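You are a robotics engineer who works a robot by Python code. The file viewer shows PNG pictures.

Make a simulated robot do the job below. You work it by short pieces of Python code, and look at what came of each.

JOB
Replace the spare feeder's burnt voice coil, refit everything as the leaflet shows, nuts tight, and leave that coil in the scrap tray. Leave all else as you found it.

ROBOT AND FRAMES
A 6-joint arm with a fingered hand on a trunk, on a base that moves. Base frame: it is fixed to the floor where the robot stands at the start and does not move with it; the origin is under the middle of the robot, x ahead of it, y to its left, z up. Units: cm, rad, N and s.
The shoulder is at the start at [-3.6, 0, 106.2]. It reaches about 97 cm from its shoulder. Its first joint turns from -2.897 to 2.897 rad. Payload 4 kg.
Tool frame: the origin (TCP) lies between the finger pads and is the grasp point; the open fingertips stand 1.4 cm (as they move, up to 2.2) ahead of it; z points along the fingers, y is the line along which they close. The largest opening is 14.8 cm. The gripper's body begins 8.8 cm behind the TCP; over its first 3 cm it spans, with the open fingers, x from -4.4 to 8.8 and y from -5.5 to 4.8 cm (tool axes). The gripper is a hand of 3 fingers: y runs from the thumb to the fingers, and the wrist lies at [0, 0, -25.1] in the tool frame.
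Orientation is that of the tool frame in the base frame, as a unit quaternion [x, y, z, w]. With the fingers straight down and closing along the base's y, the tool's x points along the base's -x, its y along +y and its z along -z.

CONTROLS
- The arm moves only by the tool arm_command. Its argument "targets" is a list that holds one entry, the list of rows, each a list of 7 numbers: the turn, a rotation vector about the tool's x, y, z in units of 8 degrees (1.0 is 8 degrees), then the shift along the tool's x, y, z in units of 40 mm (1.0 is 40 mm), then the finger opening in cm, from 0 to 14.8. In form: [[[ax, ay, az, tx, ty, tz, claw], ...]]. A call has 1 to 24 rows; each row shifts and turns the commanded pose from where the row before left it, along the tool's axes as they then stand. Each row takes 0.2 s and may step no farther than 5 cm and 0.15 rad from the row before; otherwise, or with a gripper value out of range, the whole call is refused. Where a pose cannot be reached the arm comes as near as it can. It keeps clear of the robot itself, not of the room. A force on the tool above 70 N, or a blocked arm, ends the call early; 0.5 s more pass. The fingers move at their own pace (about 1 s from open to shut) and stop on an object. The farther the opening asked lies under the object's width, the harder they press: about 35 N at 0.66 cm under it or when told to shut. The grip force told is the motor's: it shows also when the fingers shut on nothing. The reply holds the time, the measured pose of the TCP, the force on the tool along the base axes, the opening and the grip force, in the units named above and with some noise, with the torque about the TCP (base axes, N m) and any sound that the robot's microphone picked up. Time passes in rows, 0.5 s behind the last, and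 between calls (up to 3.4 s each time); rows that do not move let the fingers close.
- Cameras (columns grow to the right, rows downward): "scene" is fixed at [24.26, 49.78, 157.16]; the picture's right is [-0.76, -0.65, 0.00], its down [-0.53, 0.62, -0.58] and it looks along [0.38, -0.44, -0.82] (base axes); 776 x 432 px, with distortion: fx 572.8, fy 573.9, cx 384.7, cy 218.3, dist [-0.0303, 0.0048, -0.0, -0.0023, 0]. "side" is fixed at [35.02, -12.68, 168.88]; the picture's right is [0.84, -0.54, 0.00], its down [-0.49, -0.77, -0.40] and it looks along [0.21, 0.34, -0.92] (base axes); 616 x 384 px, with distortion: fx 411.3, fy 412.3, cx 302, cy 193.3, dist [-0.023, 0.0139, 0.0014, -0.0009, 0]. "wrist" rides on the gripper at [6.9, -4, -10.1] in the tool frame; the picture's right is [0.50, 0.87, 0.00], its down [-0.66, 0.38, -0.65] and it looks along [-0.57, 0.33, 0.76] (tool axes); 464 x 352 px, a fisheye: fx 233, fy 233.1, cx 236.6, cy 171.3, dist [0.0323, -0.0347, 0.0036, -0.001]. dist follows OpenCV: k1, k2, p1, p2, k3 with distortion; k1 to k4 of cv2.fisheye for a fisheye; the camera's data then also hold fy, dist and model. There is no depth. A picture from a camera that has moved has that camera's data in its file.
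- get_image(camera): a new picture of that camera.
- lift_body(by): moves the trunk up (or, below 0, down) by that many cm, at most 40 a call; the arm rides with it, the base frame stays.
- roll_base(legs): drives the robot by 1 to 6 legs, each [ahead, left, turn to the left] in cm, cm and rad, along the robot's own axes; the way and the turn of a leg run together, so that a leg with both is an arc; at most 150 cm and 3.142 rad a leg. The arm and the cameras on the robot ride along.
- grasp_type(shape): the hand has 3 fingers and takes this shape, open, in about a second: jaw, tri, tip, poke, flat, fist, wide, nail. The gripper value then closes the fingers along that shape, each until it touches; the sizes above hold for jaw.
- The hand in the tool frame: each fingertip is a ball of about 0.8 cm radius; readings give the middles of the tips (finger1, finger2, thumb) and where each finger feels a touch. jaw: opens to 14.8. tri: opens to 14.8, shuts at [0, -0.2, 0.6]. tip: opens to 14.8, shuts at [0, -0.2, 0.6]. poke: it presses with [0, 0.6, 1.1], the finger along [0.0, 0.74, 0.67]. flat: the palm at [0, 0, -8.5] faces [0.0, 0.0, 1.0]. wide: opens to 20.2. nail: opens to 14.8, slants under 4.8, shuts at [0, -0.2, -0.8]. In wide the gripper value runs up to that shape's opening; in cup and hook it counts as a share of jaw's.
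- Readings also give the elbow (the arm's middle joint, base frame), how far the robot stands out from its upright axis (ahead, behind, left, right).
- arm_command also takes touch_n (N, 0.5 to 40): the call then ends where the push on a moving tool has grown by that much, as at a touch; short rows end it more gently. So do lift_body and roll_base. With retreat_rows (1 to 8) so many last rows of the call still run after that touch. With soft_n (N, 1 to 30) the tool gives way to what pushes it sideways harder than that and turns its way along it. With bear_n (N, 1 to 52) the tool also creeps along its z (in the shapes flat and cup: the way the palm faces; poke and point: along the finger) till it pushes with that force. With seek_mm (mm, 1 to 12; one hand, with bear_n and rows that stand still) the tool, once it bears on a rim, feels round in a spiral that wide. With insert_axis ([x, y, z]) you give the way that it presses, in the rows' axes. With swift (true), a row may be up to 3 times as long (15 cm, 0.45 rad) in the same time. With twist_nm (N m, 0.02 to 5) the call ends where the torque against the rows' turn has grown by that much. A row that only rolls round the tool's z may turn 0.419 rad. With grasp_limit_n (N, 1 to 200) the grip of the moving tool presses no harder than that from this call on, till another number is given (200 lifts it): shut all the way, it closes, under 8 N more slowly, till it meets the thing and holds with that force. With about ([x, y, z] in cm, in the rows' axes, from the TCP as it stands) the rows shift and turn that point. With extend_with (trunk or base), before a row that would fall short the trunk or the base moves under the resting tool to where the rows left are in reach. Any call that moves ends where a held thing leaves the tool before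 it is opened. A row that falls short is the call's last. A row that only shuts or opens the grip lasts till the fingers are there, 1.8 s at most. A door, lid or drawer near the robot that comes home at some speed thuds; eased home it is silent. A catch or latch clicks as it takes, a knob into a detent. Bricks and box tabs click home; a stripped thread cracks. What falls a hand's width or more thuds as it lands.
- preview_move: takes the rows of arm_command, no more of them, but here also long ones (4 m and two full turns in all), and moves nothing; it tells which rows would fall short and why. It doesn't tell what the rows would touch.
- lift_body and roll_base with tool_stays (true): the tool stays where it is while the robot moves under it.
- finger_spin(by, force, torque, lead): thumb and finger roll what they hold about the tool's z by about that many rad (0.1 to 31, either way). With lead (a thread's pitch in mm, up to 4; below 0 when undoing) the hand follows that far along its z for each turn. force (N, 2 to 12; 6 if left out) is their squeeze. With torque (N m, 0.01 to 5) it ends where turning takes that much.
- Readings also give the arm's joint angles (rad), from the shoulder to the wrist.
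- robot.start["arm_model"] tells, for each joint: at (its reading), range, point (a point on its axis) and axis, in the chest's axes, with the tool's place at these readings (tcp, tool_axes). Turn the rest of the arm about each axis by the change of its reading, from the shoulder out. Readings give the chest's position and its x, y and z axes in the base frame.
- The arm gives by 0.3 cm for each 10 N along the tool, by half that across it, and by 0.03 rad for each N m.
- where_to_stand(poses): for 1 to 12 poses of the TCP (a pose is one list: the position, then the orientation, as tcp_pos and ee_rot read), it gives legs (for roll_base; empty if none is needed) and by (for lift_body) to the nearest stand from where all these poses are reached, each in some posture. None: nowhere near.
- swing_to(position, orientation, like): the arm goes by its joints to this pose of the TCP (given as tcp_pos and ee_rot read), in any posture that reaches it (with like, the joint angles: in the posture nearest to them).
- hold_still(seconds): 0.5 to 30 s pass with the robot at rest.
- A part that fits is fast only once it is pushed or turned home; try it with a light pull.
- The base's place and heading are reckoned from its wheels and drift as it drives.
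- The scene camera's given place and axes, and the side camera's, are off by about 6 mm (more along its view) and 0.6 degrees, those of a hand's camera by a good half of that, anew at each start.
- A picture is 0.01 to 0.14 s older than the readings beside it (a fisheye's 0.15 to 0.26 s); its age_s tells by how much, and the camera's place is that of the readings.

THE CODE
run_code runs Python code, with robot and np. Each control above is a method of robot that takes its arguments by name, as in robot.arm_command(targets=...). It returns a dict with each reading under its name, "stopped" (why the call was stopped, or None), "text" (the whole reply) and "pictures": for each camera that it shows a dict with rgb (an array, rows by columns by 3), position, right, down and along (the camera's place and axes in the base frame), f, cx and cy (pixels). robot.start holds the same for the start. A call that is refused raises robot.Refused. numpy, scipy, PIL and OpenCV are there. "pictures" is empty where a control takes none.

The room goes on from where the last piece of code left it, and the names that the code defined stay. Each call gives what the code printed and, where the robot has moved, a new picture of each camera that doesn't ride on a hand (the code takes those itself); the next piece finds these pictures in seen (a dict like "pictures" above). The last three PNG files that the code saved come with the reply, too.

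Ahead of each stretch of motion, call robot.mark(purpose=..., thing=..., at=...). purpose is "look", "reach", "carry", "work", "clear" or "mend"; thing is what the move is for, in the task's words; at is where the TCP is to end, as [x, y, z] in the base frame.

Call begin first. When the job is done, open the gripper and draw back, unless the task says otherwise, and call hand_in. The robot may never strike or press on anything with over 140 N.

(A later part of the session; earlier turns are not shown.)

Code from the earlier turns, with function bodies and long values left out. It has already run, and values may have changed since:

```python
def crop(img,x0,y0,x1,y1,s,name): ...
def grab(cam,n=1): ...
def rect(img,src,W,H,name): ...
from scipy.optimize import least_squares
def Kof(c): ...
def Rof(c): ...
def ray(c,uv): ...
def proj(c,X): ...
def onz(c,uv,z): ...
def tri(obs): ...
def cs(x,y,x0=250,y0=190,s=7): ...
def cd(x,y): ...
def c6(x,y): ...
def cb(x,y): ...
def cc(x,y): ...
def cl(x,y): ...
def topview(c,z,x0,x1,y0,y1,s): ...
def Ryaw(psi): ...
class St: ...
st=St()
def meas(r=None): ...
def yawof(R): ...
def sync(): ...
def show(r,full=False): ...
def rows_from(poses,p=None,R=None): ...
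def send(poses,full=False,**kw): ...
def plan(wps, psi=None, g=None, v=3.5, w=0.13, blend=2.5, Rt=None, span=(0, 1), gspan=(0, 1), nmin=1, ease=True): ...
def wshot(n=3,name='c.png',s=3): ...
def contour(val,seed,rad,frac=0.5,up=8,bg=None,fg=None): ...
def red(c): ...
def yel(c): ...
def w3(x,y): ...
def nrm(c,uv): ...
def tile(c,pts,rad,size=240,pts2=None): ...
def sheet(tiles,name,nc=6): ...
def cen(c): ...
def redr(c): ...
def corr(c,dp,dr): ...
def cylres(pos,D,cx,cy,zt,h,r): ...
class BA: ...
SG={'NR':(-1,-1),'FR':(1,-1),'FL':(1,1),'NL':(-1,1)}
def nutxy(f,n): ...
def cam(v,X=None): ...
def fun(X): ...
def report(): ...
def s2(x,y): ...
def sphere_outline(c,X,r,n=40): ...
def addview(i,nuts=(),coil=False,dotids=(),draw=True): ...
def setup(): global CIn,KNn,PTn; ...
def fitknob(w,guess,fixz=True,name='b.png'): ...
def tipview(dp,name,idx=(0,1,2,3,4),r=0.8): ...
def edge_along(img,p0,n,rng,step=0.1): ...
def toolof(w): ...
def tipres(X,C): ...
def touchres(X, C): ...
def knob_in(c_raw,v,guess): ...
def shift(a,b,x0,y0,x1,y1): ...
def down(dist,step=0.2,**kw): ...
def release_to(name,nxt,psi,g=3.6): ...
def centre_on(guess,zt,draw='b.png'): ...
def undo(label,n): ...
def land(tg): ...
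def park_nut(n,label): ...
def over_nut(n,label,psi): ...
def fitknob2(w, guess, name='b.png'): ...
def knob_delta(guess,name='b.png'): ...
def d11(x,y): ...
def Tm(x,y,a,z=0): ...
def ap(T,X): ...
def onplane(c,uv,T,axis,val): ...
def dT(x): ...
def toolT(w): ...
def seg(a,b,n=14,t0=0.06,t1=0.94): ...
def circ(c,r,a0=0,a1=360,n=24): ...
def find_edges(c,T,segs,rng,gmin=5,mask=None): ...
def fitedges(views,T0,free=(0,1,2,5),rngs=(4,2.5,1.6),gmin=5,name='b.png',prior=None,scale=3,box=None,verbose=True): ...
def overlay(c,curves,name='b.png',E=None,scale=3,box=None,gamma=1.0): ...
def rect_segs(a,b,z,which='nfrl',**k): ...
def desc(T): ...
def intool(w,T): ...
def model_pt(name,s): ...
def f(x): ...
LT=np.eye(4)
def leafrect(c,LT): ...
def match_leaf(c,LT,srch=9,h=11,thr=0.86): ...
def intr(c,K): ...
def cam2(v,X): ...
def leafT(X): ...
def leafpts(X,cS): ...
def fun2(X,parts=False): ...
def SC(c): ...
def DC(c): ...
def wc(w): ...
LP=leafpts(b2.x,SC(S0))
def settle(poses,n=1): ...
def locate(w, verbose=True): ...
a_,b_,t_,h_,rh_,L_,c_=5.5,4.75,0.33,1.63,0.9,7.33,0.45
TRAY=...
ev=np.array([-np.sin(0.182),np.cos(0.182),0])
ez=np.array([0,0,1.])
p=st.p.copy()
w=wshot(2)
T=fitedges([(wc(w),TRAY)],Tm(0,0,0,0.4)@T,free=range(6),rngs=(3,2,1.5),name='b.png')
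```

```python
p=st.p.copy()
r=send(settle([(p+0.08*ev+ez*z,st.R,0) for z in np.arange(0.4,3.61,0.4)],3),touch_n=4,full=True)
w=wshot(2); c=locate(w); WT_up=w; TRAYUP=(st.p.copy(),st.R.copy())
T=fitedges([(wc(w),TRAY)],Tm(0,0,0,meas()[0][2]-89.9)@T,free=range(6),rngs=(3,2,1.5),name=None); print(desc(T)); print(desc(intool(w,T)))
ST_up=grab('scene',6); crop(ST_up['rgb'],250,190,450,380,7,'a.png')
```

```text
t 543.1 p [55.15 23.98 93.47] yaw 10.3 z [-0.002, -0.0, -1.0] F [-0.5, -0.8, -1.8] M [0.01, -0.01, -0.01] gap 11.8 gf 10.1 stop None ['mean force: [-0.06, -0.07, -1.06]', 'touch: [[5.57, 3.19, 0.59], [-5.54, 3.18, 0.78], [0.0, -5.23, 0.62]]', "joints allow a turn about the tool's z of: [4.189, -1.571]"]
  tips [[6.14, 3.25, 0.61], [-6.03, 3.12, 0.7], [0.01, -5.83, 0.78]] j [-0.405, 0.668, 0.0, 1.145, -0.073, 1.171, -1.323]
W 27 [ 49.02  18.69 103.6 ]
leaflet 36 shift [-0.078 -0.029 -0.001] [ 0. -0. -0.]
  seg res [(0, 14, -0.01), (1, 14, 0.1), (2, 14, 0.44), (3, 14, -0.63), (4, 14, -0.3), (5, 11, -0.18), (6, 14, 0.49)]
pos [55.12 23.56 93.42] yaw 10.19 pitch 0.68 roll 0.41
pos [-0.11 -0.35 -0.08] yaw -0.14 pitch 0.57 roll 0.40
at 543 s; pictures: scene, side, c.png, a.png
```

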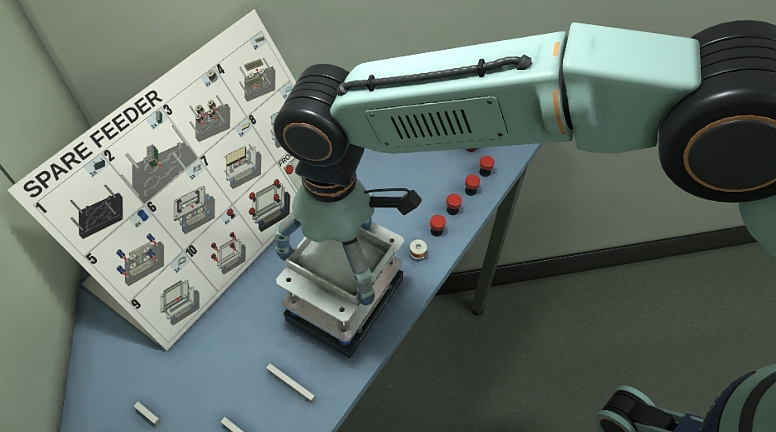

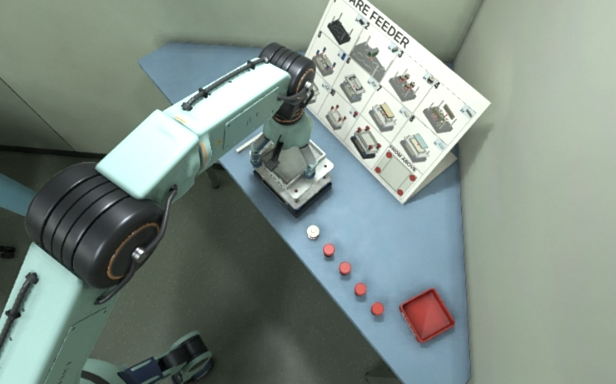

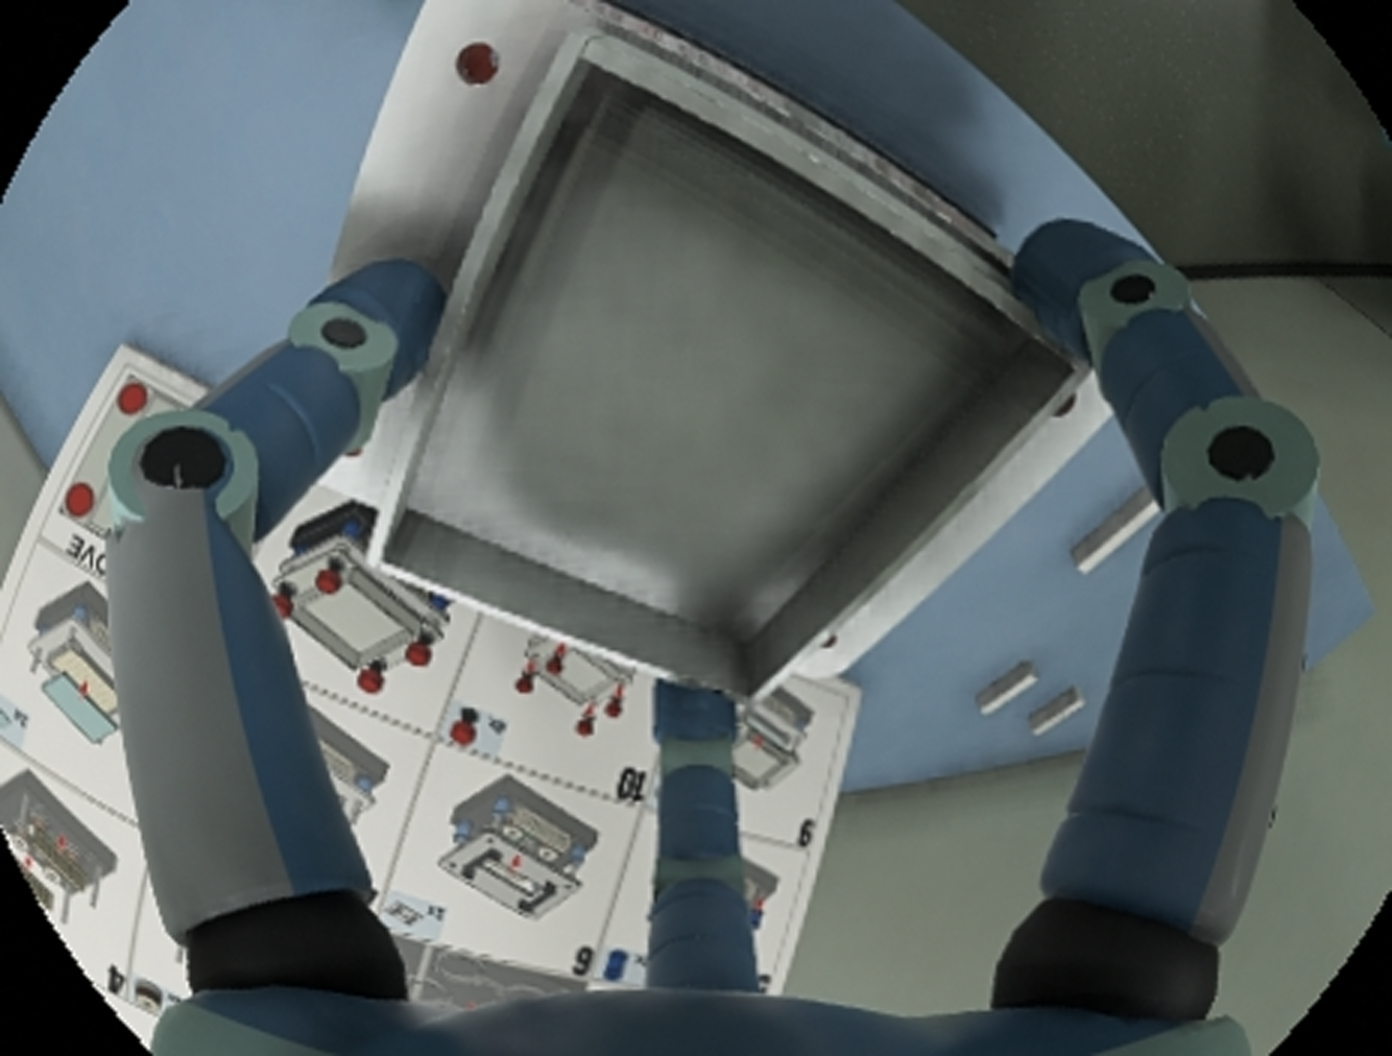

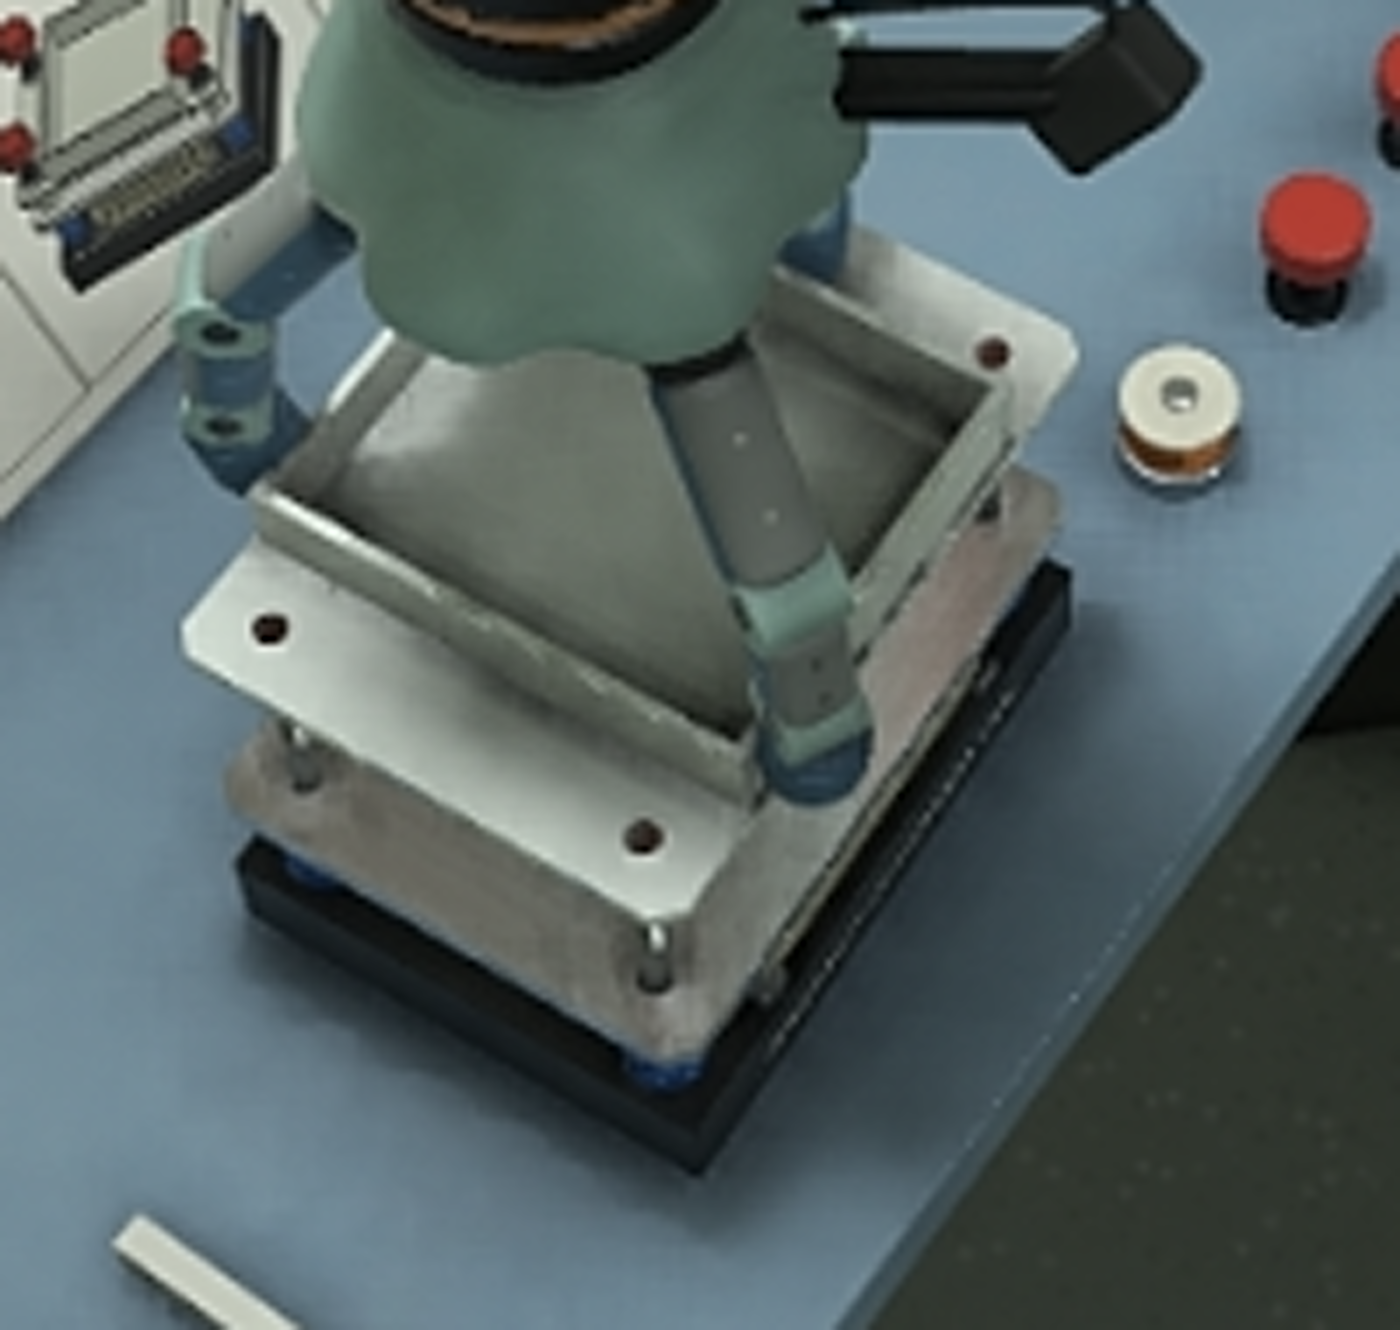

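```python
def down(dist,step=0.2,**kw):
    p0,R_=st.p.copy(),st.R.copy(); n=int(np.ceil(dist/step)); zoff=p0[2]-meas()[0][2]
    r=send([(p0-[0,0,dist*(i+1)/n],R_,st.g) for i in range(n)],**kw)
    if r['stopped']: st.p=np.r_[p0[:2],meas()[0][2]]; st.R=R_
    return r
robot.mark(purpose='carry',thing='feeder tray',at=[63.8,0.8,83.8])
p=st.p.copy()
r=send(plan([p+[0,0,1.0],[63.2,3.5,93.8],[63.8,0.8,89],[63.8,0.8,84.6]],v=2.8,blend=2.5),full=True)
r=down(1.6,0.2,touch_n=3,full=True)
w=wshot(2)
S12=grab('scene',6); crop(S12['rgb'],250,190,450,380,7,'a.png')
```

```text
t 546.3 p [63.96  0.78 84.66] yaw 10.3 z [-0.002, -0.0, -1.0] F [-0.2, 0.5, -1.9] M [0.0, -0.02, 0.01] gap 11.86 gf 9.8 stop None ['touch: [[5.41, 3.15, 0.67], [-5.55, 3.12, 0.73], [0.06, -5.1, 0.67]]', "joints allow a turn about the tool's z of: [4.712, -1.222]"]
  tips [[6.11, 3.26, 0.66], [-6.03, 3.12, 0.7], [-0.03, -5.8, 0.8]] j [-0.014, 0.895, 0.0, 0.939, -0.003, 1.138, -1.737]
t 548.2 p [63.98  0.98 83.71] yaw 10.3 z [-0.002, -0.0, -1.0] F [0.3, 0.1, -0.8] M [-0.02, 0.04, -0.02] gap 11.8 gf 9.7 stop stopped in row 7: the force on the tool changed by as much as was asked; the commanded pose now lies on the row's line, as far along as the tool got ['touch: [[5.49, 3.21, 0.61], [-5.49, 3.26, 0.59], [-0.01, -5.1, 0.68]]', "joints allow a turn about the tool's z of: [4.712, -1.222]", "stopped in row 7: the force on the tool changed by as much as was asked; the commanded pose now lies on the row's line, as far along as the tool got"]
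  tips [[6.11, 3.26, 0.66], [-5.98, 3.2, 0.6], [-0.01, -5.84, 0.66]] j [-0.014, 0.909, 0.0, 0.935, -0.003, 1.126, -1.737]
W 28 [57.92 -4.26 93.87]
at 548 s; pictures: scene, side, c.png, a.png
```

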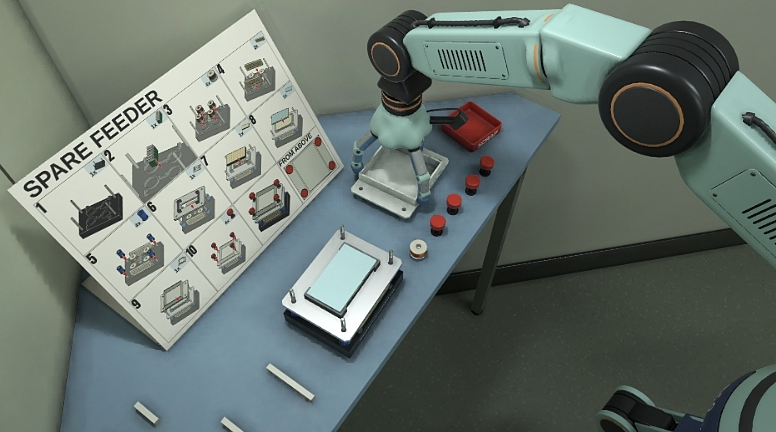

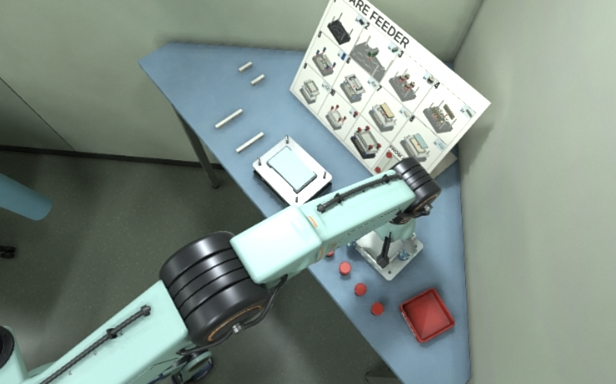

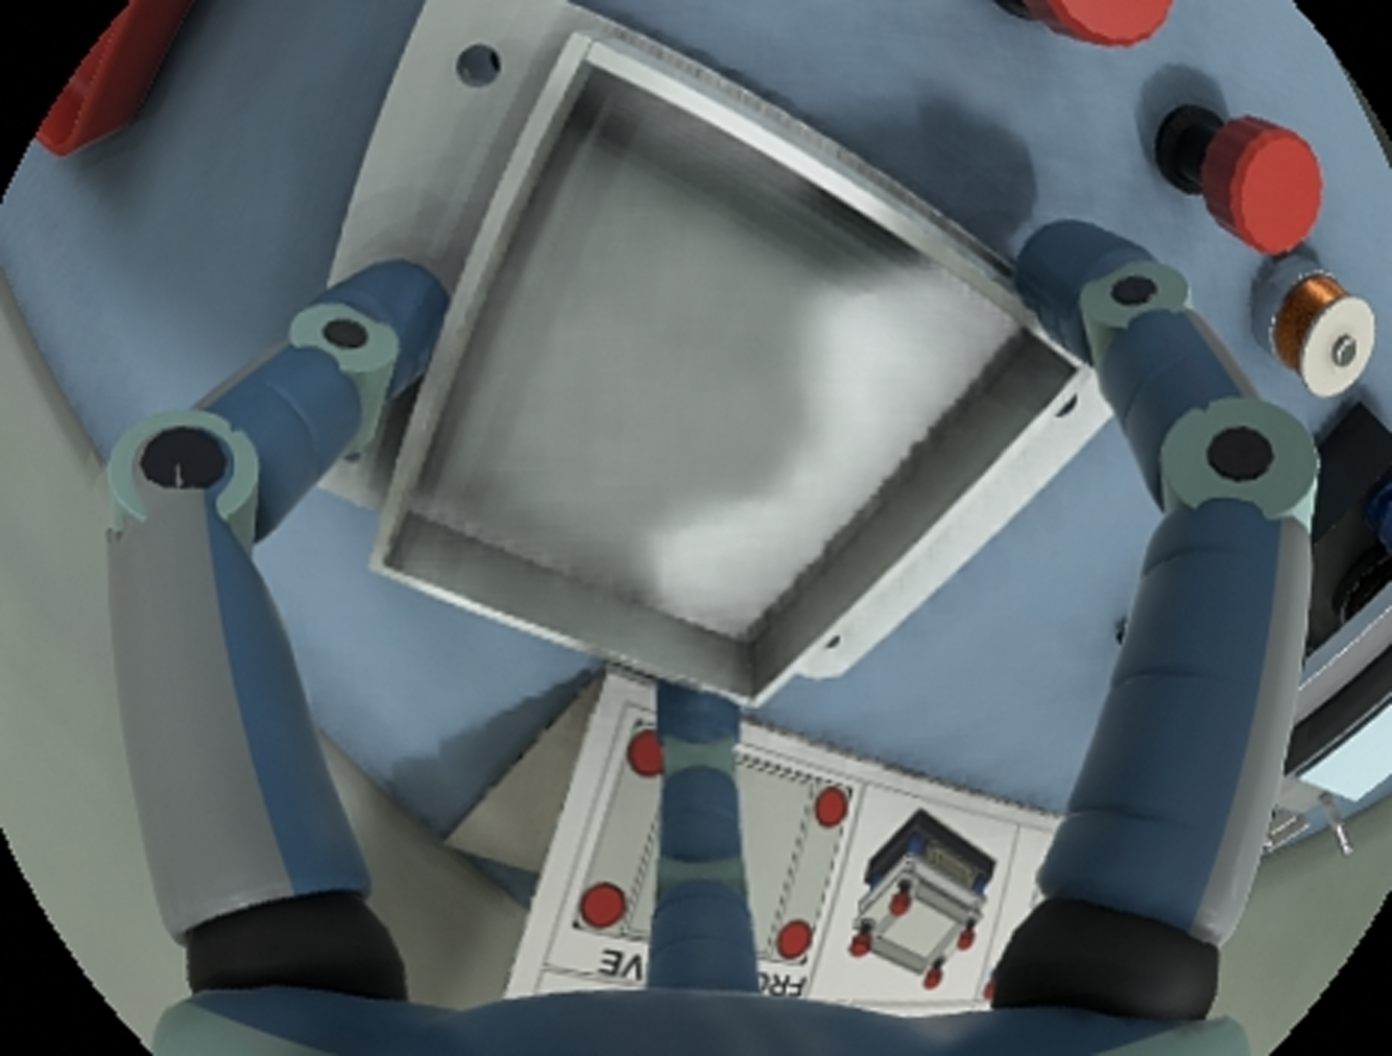

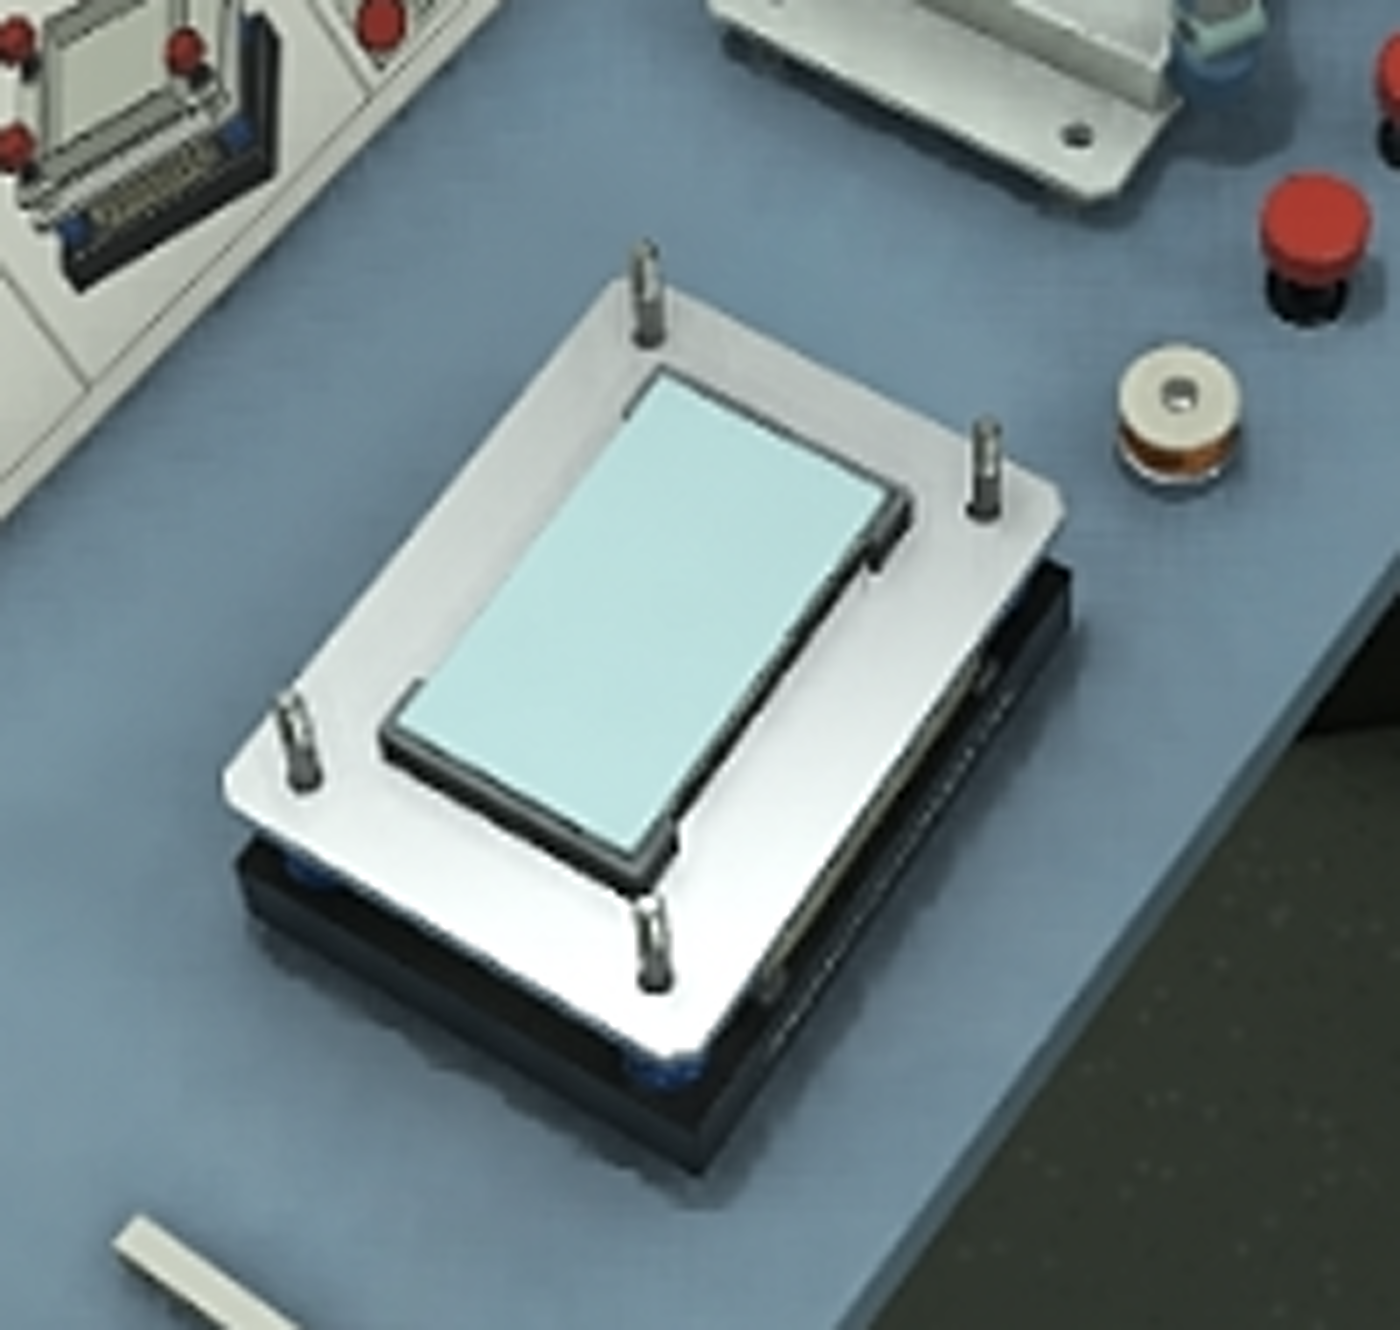

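```python
TRAYPARK=(st.p.copy(),st.R.copy()); print(TRAYPARK[0])
robot.mark(purpose='clear',thing='feeder tray',at=list(st.p+[0,0,3]))
r=send([(st.p.copy(),st.R,14.8)])
w=wshot(2,None); T=fitedges([(wc(w),TRAY)],Tm(63.95,0.55,0.18,83.7),rngs=(4,2.5,1.5),name='b.png'); print(desc(T)); print(desc(intool(w,T))); TRAY_T=T; WT_park=w
F1=Tm(55.064,23.649,0.182)
for k,uv in dict(fl_a=(222,775),fl_b=(232,803),nl_b=(668,1060),nl_a=(703,1050),nr_a=(1064,520),nr_b=(1052,487)).items(): print(k,onplane(SC(S12),cs(*uv),F1,2,85.7))
for k,uv in dict(FR=(662,371),NR=(886,493),NL=(629,849),FL=(398,719)).items(): print('glass',k,onplane(SC(S12),cs(*uv),F1,2,87.0))
for k,(u0,u1) in dict(FR=((649,340),(646,246)),NR=((984,512),(987,423)),NL=((655,984),(651,905)),FL=((305,781),(289,700))).items():
    v=SG[k][1]*6.145; print(k,onplane(SC(S12),cs(*u0),F1,1,v),onplane(SC(S12),cs(*u1),F1,1,v))
```

```text
[63.8   0.8  83.71]
t 549.6 p [63.99  0.98 83.71] yaw 10.3 z [-0.002, -0.0, -1.0] F [0.1, 0.4, 0.3] M [0.01, -0.04, -0.01] gap 14.75 gf 0.1 stop None ['mean force: [-0.05, -0.01, -0.15]', "joints allow a turn about the tool's z of: [4.712, -1.222]"]
W 29 [57.92 -4.26 93.86]
  seg res [(0, 14, 0.19), (1, 14, -0.01), (2, 14, 0.13), (3, 14, -0.87), (4, 14, -0.46), (5, 14, 0.12), (6, 14, 0.02)]
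pos [64.01  0.66 83.68] yaw 10.31 pitch 0.00 roll 0.00
pos [-0.1  -0.3  -0.08] yaw -0.02 pitch -0.11 roll -0.01
fl_a [ 5.665  6.913 85.7  ]
fl_b [ 5.123  7.306 85.7  ]
nl_b [-5.241  7.385 85.7  ]
nl_a [-5.701  6.872 85.7  ]
nr_a [-5.723 -6.801 85.7  ]
nr_b [-5.109 -7.363 85.7  ]
glass FR [ 2.907 -4.911 87.   ]
glass NR [-2.647 -4.791 87.   ]
glass NL [-2.585  4.58  87.   ]
glass FL [ 2.871  4.579 87.   ]
FR [ 4.148 -6.145 85.601] [ 3.96  -6.145 89.257]
NR [-4.185 -6.145 85.638] [-4.22  -6.145 89.118]
NL [-4.113  6.145 85.508] [-4.283  6.145 89.183]
FL [ 4.202  6.145 85.632] [ 4.008  6.145 89.18 ]
at 550 s; pictures: scene, side, b.png
```

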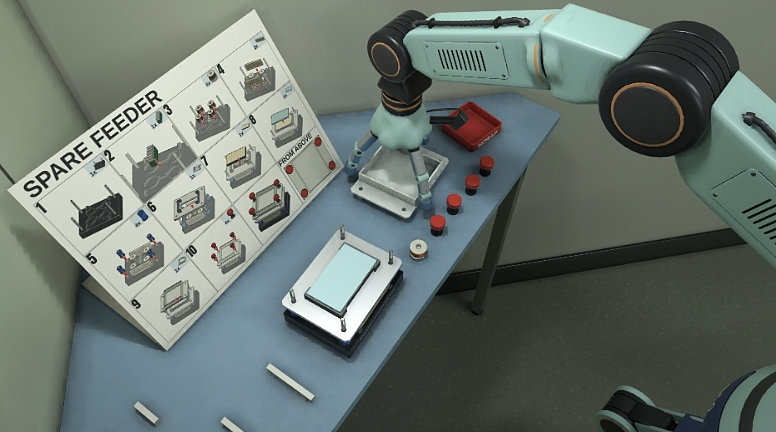

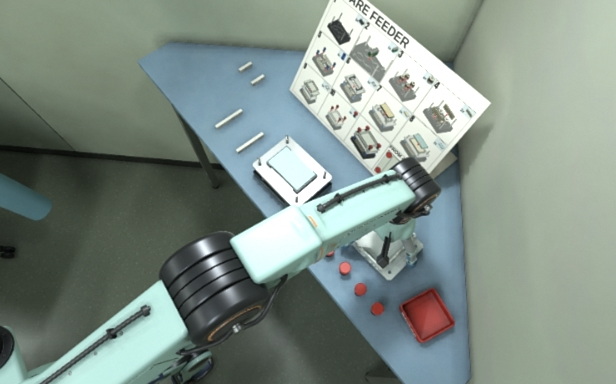

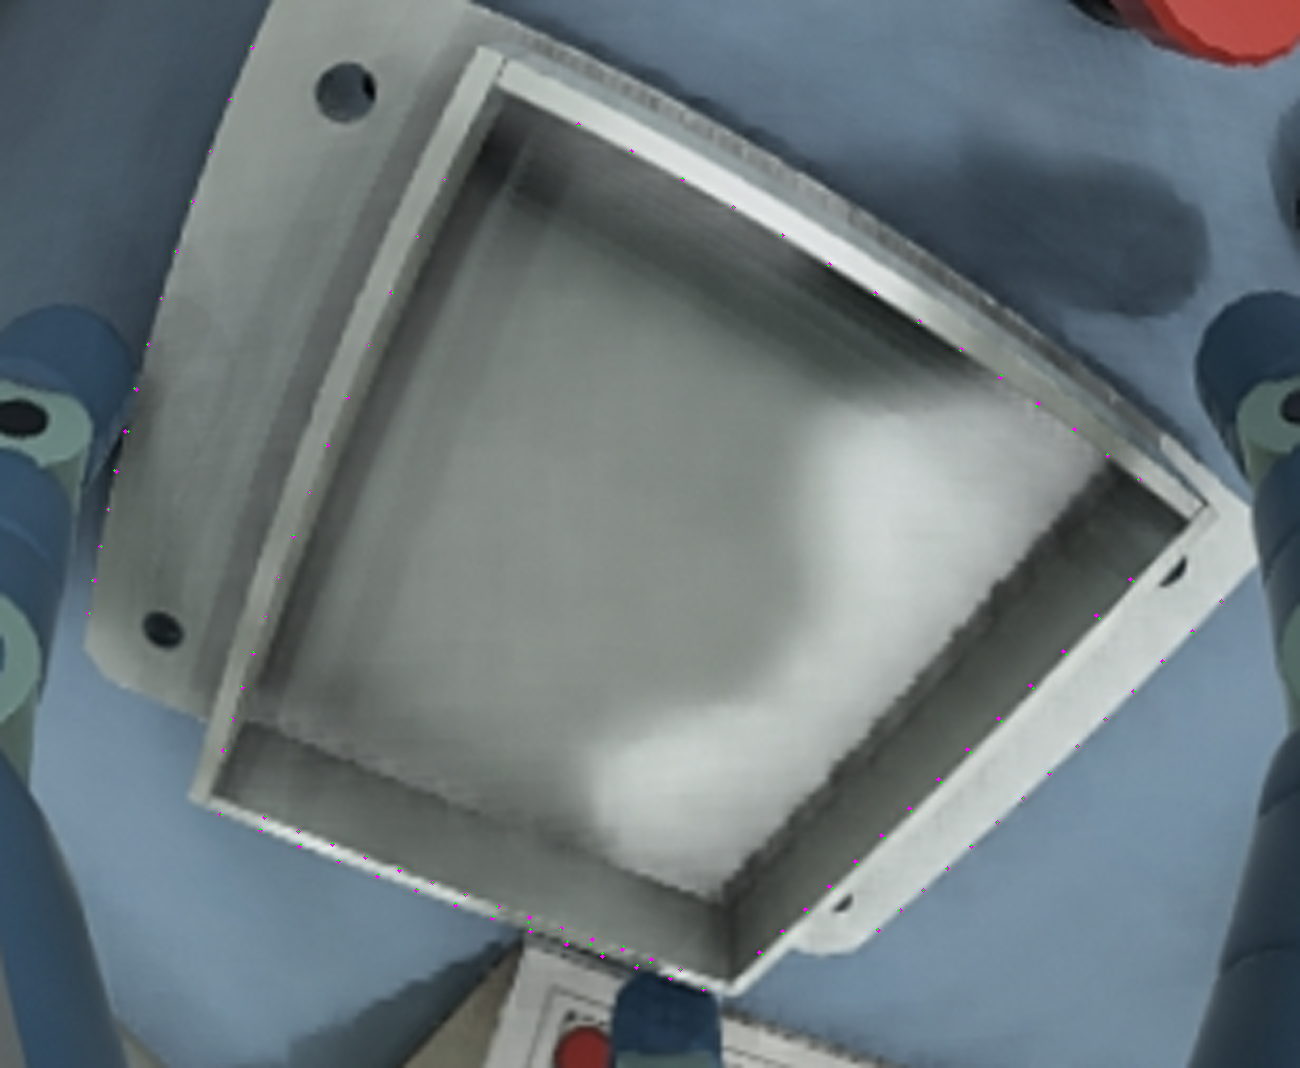

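```python
FC=np.array([55.064,23.649,0])-0.9*ev
robot.mark(purpose='reach',thing='frame plate with light panel and glass',at=[FC[0],FC[1],85.95])
p=st.p.copy(); t=FC+[-0.05,-0.05,0]
r=send(settle(plan([[p[0],p[1],88.5],[60.5,9,92.3],[t[0],t[1],92.3],[t[0],t[1],87.6]],blend=2.5,v=3.6),2),full=True)
w=wshot(2); c=locate(w)
FRAME=[seg((5.65,-6.6,0),(5.65,6.6,0)),seg((-4.9,-7.35,0),(4.9,-7.35,0)),seg((-4.9,7.35,0),(4.9,7.35,0))]+rect_segs(2.75,4.7,1.3,'nfrl')
_=overlay(c,[ap(Tm(55.064,23.649,0.182,85.65),s[0]) for s in FRAME],'b.png')
```

```text
t 552.3 p [55.26 22.78 87.78] yaw 10.2 z [-0.002, -0.0, -1.0] F [0.9, 0.5, 0.0] M [0.01, 0.02, 0.0] gap 14.75 gf 0.1 stop None ['mean force: [-0.21, -0.39, 0.54]', "joints allow a turn about the tool's z of: [4.363, -1.571]"]
  tips [[7.08, 4.1, 0.6], [-7.12, 4.15, 0.59], [-0.03, -8.15, 0.61]] j [-0.38, 0.724, 0.0, 1.213, -0.073, 1.047, -1.339]
W 30 [49.15 17.57 97.85]
leaflet 22 shift [-0.098 -0.034 -0.093] [ 0.002 -0.001  0.001]
at 552 s; pictures: scene, side, c.png, b.png
```

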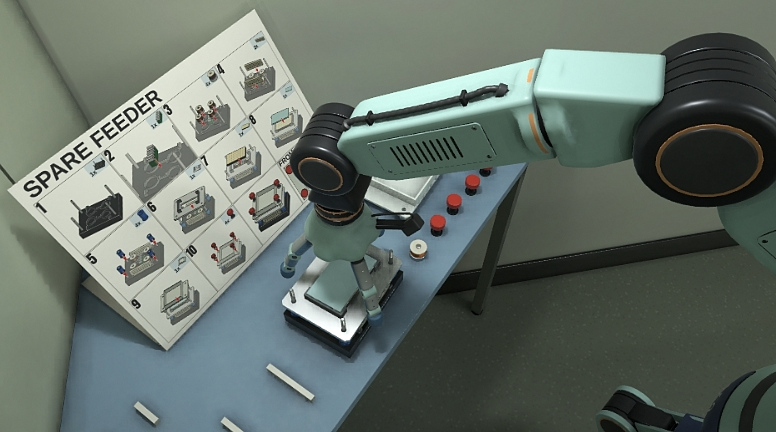

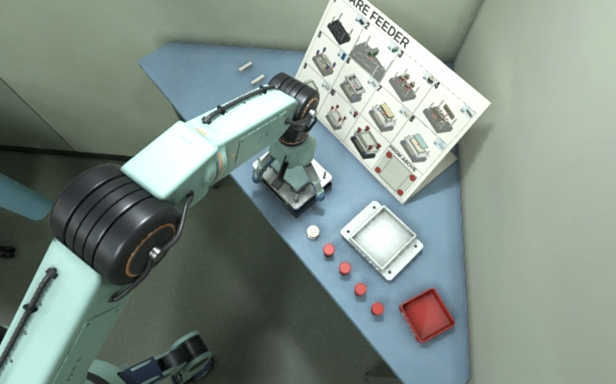

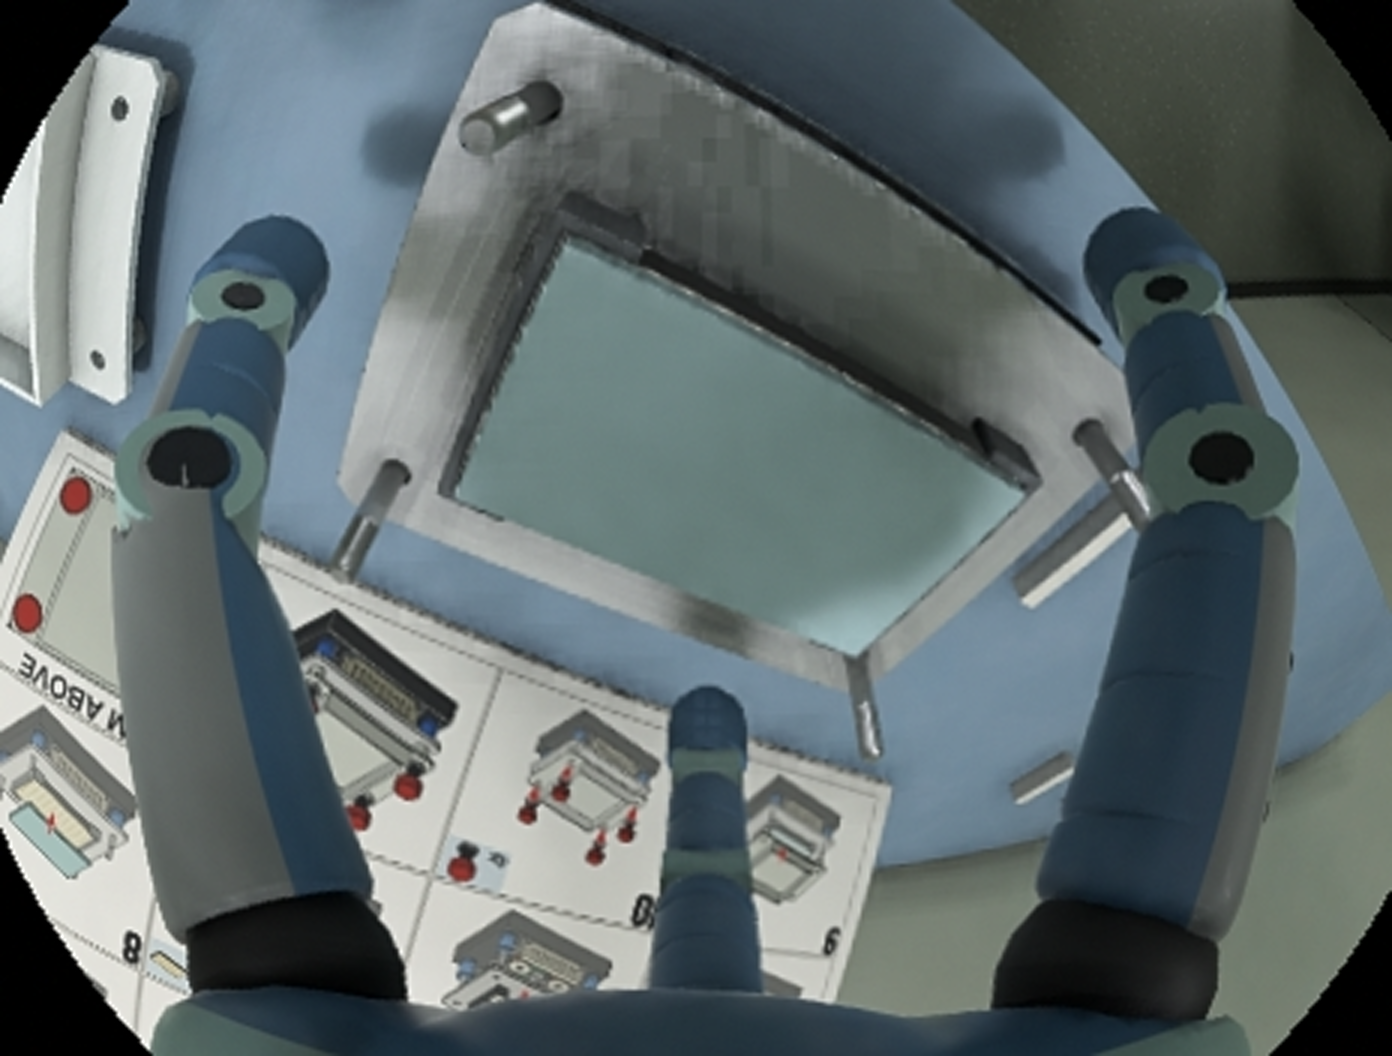

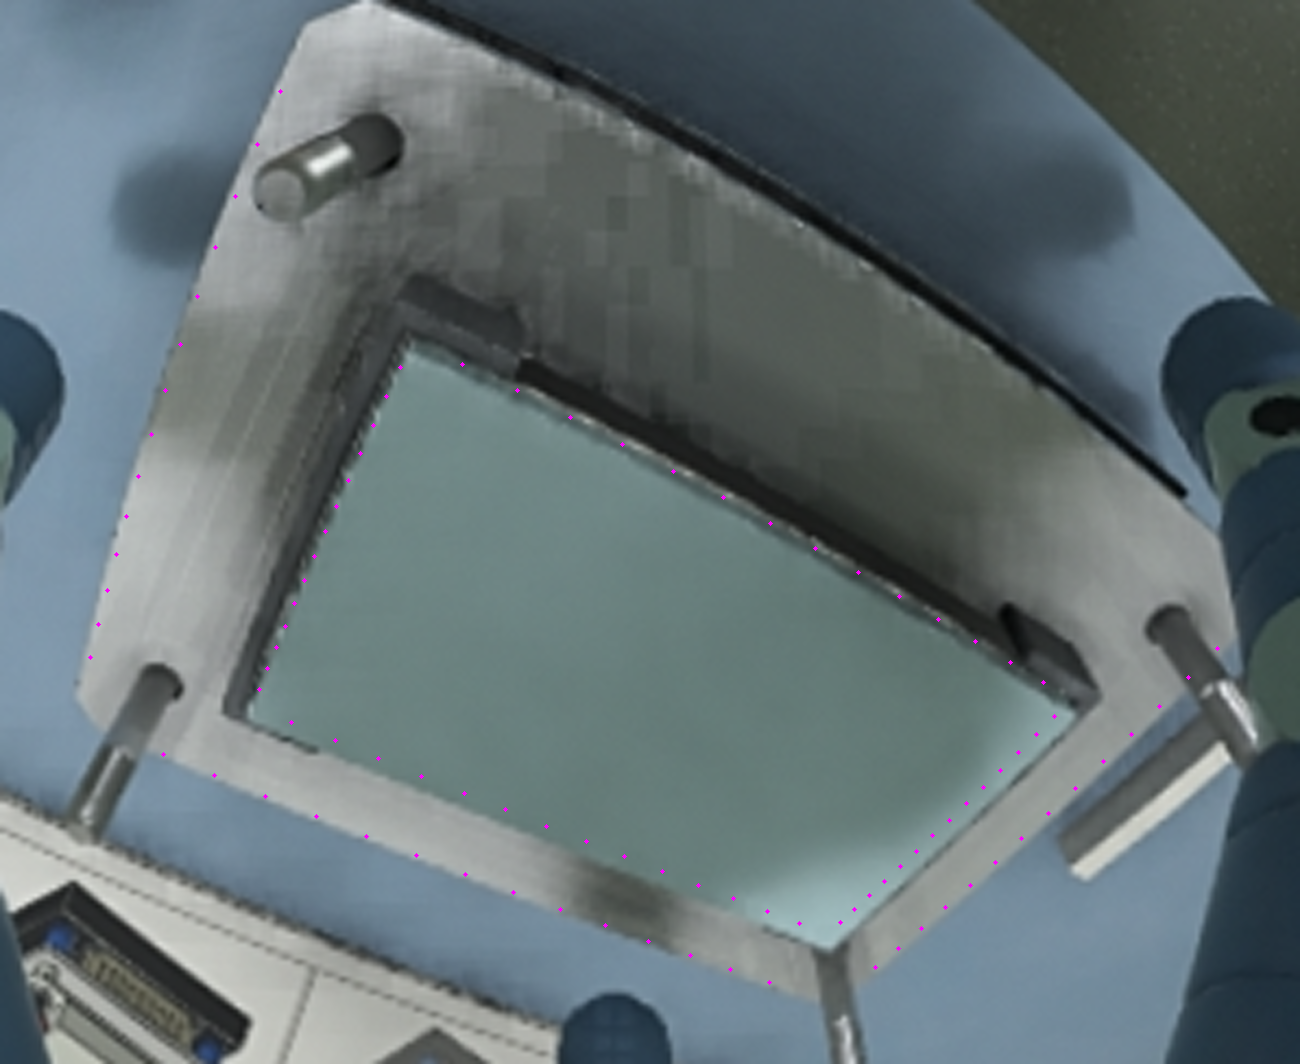

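```python
WF_above=w; CF_above=c
def fpt(name,s):
    kind,c=name.split('_'); su,sv=SG[c]
    return np.array({'hole':[su*4.185,sv*6.145,0],'tip':[su*4.185,sv*6.145,s[0]],'cha':[su*s[1],sv*(s[2]-s[3]),0],'chb':[su*(s[1]-s[3]),sv*s[2],0],'g':[su*s[4]+s[7],sv*s[5]+s[8],s[6]]}[kind])
OF=[(c,{k:w3(*v) for k,v in dict(hole_NR=(542,100),hole_FR=(394,474),hole_NL=(1091,434),tip_NR=(479,136),tip_FR=(341,571),tip_FL=(873,749),chb_NR=(495,19),cha_NR=(541,2),chb_FR=(337,485),g_NR=(567,241),g_FR=(456,497),g_FL=(853,655),g_NL=(1027,492)).items()}),
(SC(S12),{k:cs(*v) for k,v in dict(hole_FR=(649,339),hole_NR=(984,511),hole_NL=(655,983),hole_FL=(305,780),cha_FL=(223,775),chb_FL=(232,802),chb_NL=(668,1059),cha_NL=(702,1050),cha_NR=(1063,520),chb_NR=(1052,488),g_FR=(662,371),g_NR=(886,493),g_NL=(629,849),g_FL=(398,719)).items()})]
def f(x):
    T=Tm(*x[:4]); s=x[4:13]; out=[x[13:19]/np.array([.04]*3+[.002]*3)]
    for i,(cv,ob) in enumerate(OF):
        if i==0: cv=corr(cv,x[13:16],x[16:19])
        out.append(((proj(cv,ap(T,np.array([fpt(k,s) for k in ob])))-np.array(list(ob.values())))/0.4).ravel())
    return np.concatenate(out)
o=least_squares(f,np.r_[55.06,23.65,.182,85.65,3.2,5.65,7.35,.5,2.75,4.7,1.3,0,0,np.zeros(6)],loss='soft_l1'); x=o.x; print(x[:4],x[4:13],x[13:]); print(o.fun.round(1))
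FS=x[4:13].copy(); FT=Tm(*x[:4]); cc_=corr(c,x[13:16],x[16:19])
def camT(c): T=np.eye(4); T[:3,:3]=Rof(c).T; T[:3,3]=c['position']; return T
def true_tool(w,c): return camT(c)@np.linalg.inv(camT(wc(w)))@toolT(w)@np.diag([-1.,1,-1,1])
TT=true_tool(w,cc_); print('tool',desc(TT),'cmd',st.p); print('frame in tool',desc(np.linalg.inv(TT)@FT))
```

```text
[55.041 23.682  0.181 85.79 ] [ 2.969  5.661  7.36   0.524  2.762  4.667  1.481 -0.025 -0.012] [ 0.052 -0.006  0.018 -0.001 -0.    -0.001]
[ 1.3 -0.2  0.5 -0.5 -0.2 -0.3 -2.8  0.8  0.2  0.5 -1.  -1.9  3.8 -2.8  2.1  0.7 -0.5  3.8  0.7 -0.3 -0.2 -0.6  0.5 -1.  -0.   0.3 -1.3  1.1  0.7
 -0.1 -0.9  0.  -0.7 -1.1  0.  -0.3  0.6 -0.5 -0.3 -0.2  0.2 -1.2 -1.2  0.8 -1.7 -0.9 -0.2 -0.8 -0.2 -1.   0.4 -0.2 -0.   2.2  1.   0.8  1.9  1.3
  0.5  0.5]
tool pos [55.18 22.78 87.64] yaw 10.16 pitch 0.11 roll -0.06 cmd [55.177 22.714 87.6  ]
frame in tool pos [ 0.02  0.92 -1.85] yaw 0.23 pitch -0.12 roll 0.06
at 552 s; pictures: none, as the robot has not moved
```

```python
r=send(settle(plan([st.p+[0,0,-1.56]],v=0.55),1),touch_n=3,full=True)
if not r['stopped']:
    w=wshot(2,'a.png'); WF_open=w; FRAMECMD=(st.p.copy(),st.R.copy())
    r=send([(st.p.copy(),st.R,0.0)]+[(st.p.copy(),st.R,0.0)]*2,grasp_limit_n=14,full=True)
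    w=wshot(2); WF_grip=w
```

```text
t 553.3 p [55.26 22.71 86.17] yaw 10.3 z [-0.002, -0.0, -1.0] F [-0.5, -0.1, 0.4] M [0.01, -0.01, 0.01] gap 14.75 gf 0.1 stop None ["joints allow a turn about the tool's z of: [4.363, -1.571]"]
  tips [[7.08, 4.1, 0.6], [-7.12, 4.15, 0.59], [-0.03, -8.15, 0.61]] j [-0.379, 0.745, 0.0, 1.22, -0.075, 1.018, -1.339]
W 31 [49.1  17.57 96.15]
t 555.0 p [55.23 22.74 86.14] yaw 10.2 z [-0.002, -0.002, -1.0] F [0.8, -1.0, -0.4] M [-0.05, 0.0, -0.04] gap 12.91 gf 13.9 stop None ['mean force: [0.51, -0.15, 0.17]', 'touch: [[5.63, 3.37, 0.72], [-5.74, 3.51, 0.64], [0.08, -6.48, 0.51]]', "joints allow a turn about the tool's z of: [4.363, -1.571]"]
  tips [[6.11, 3.46, 0.68], [-6.32, 3.51, 0.71], [0.01, -7.13, 0.64]] j [-0.379, 0.745, 0.0, 1.22, -0.077, 1.019, -1.337]
W 32 [49.1  17.48 96.2 ]
at 555 s; pictures: scene, side, a.png, c.png
```

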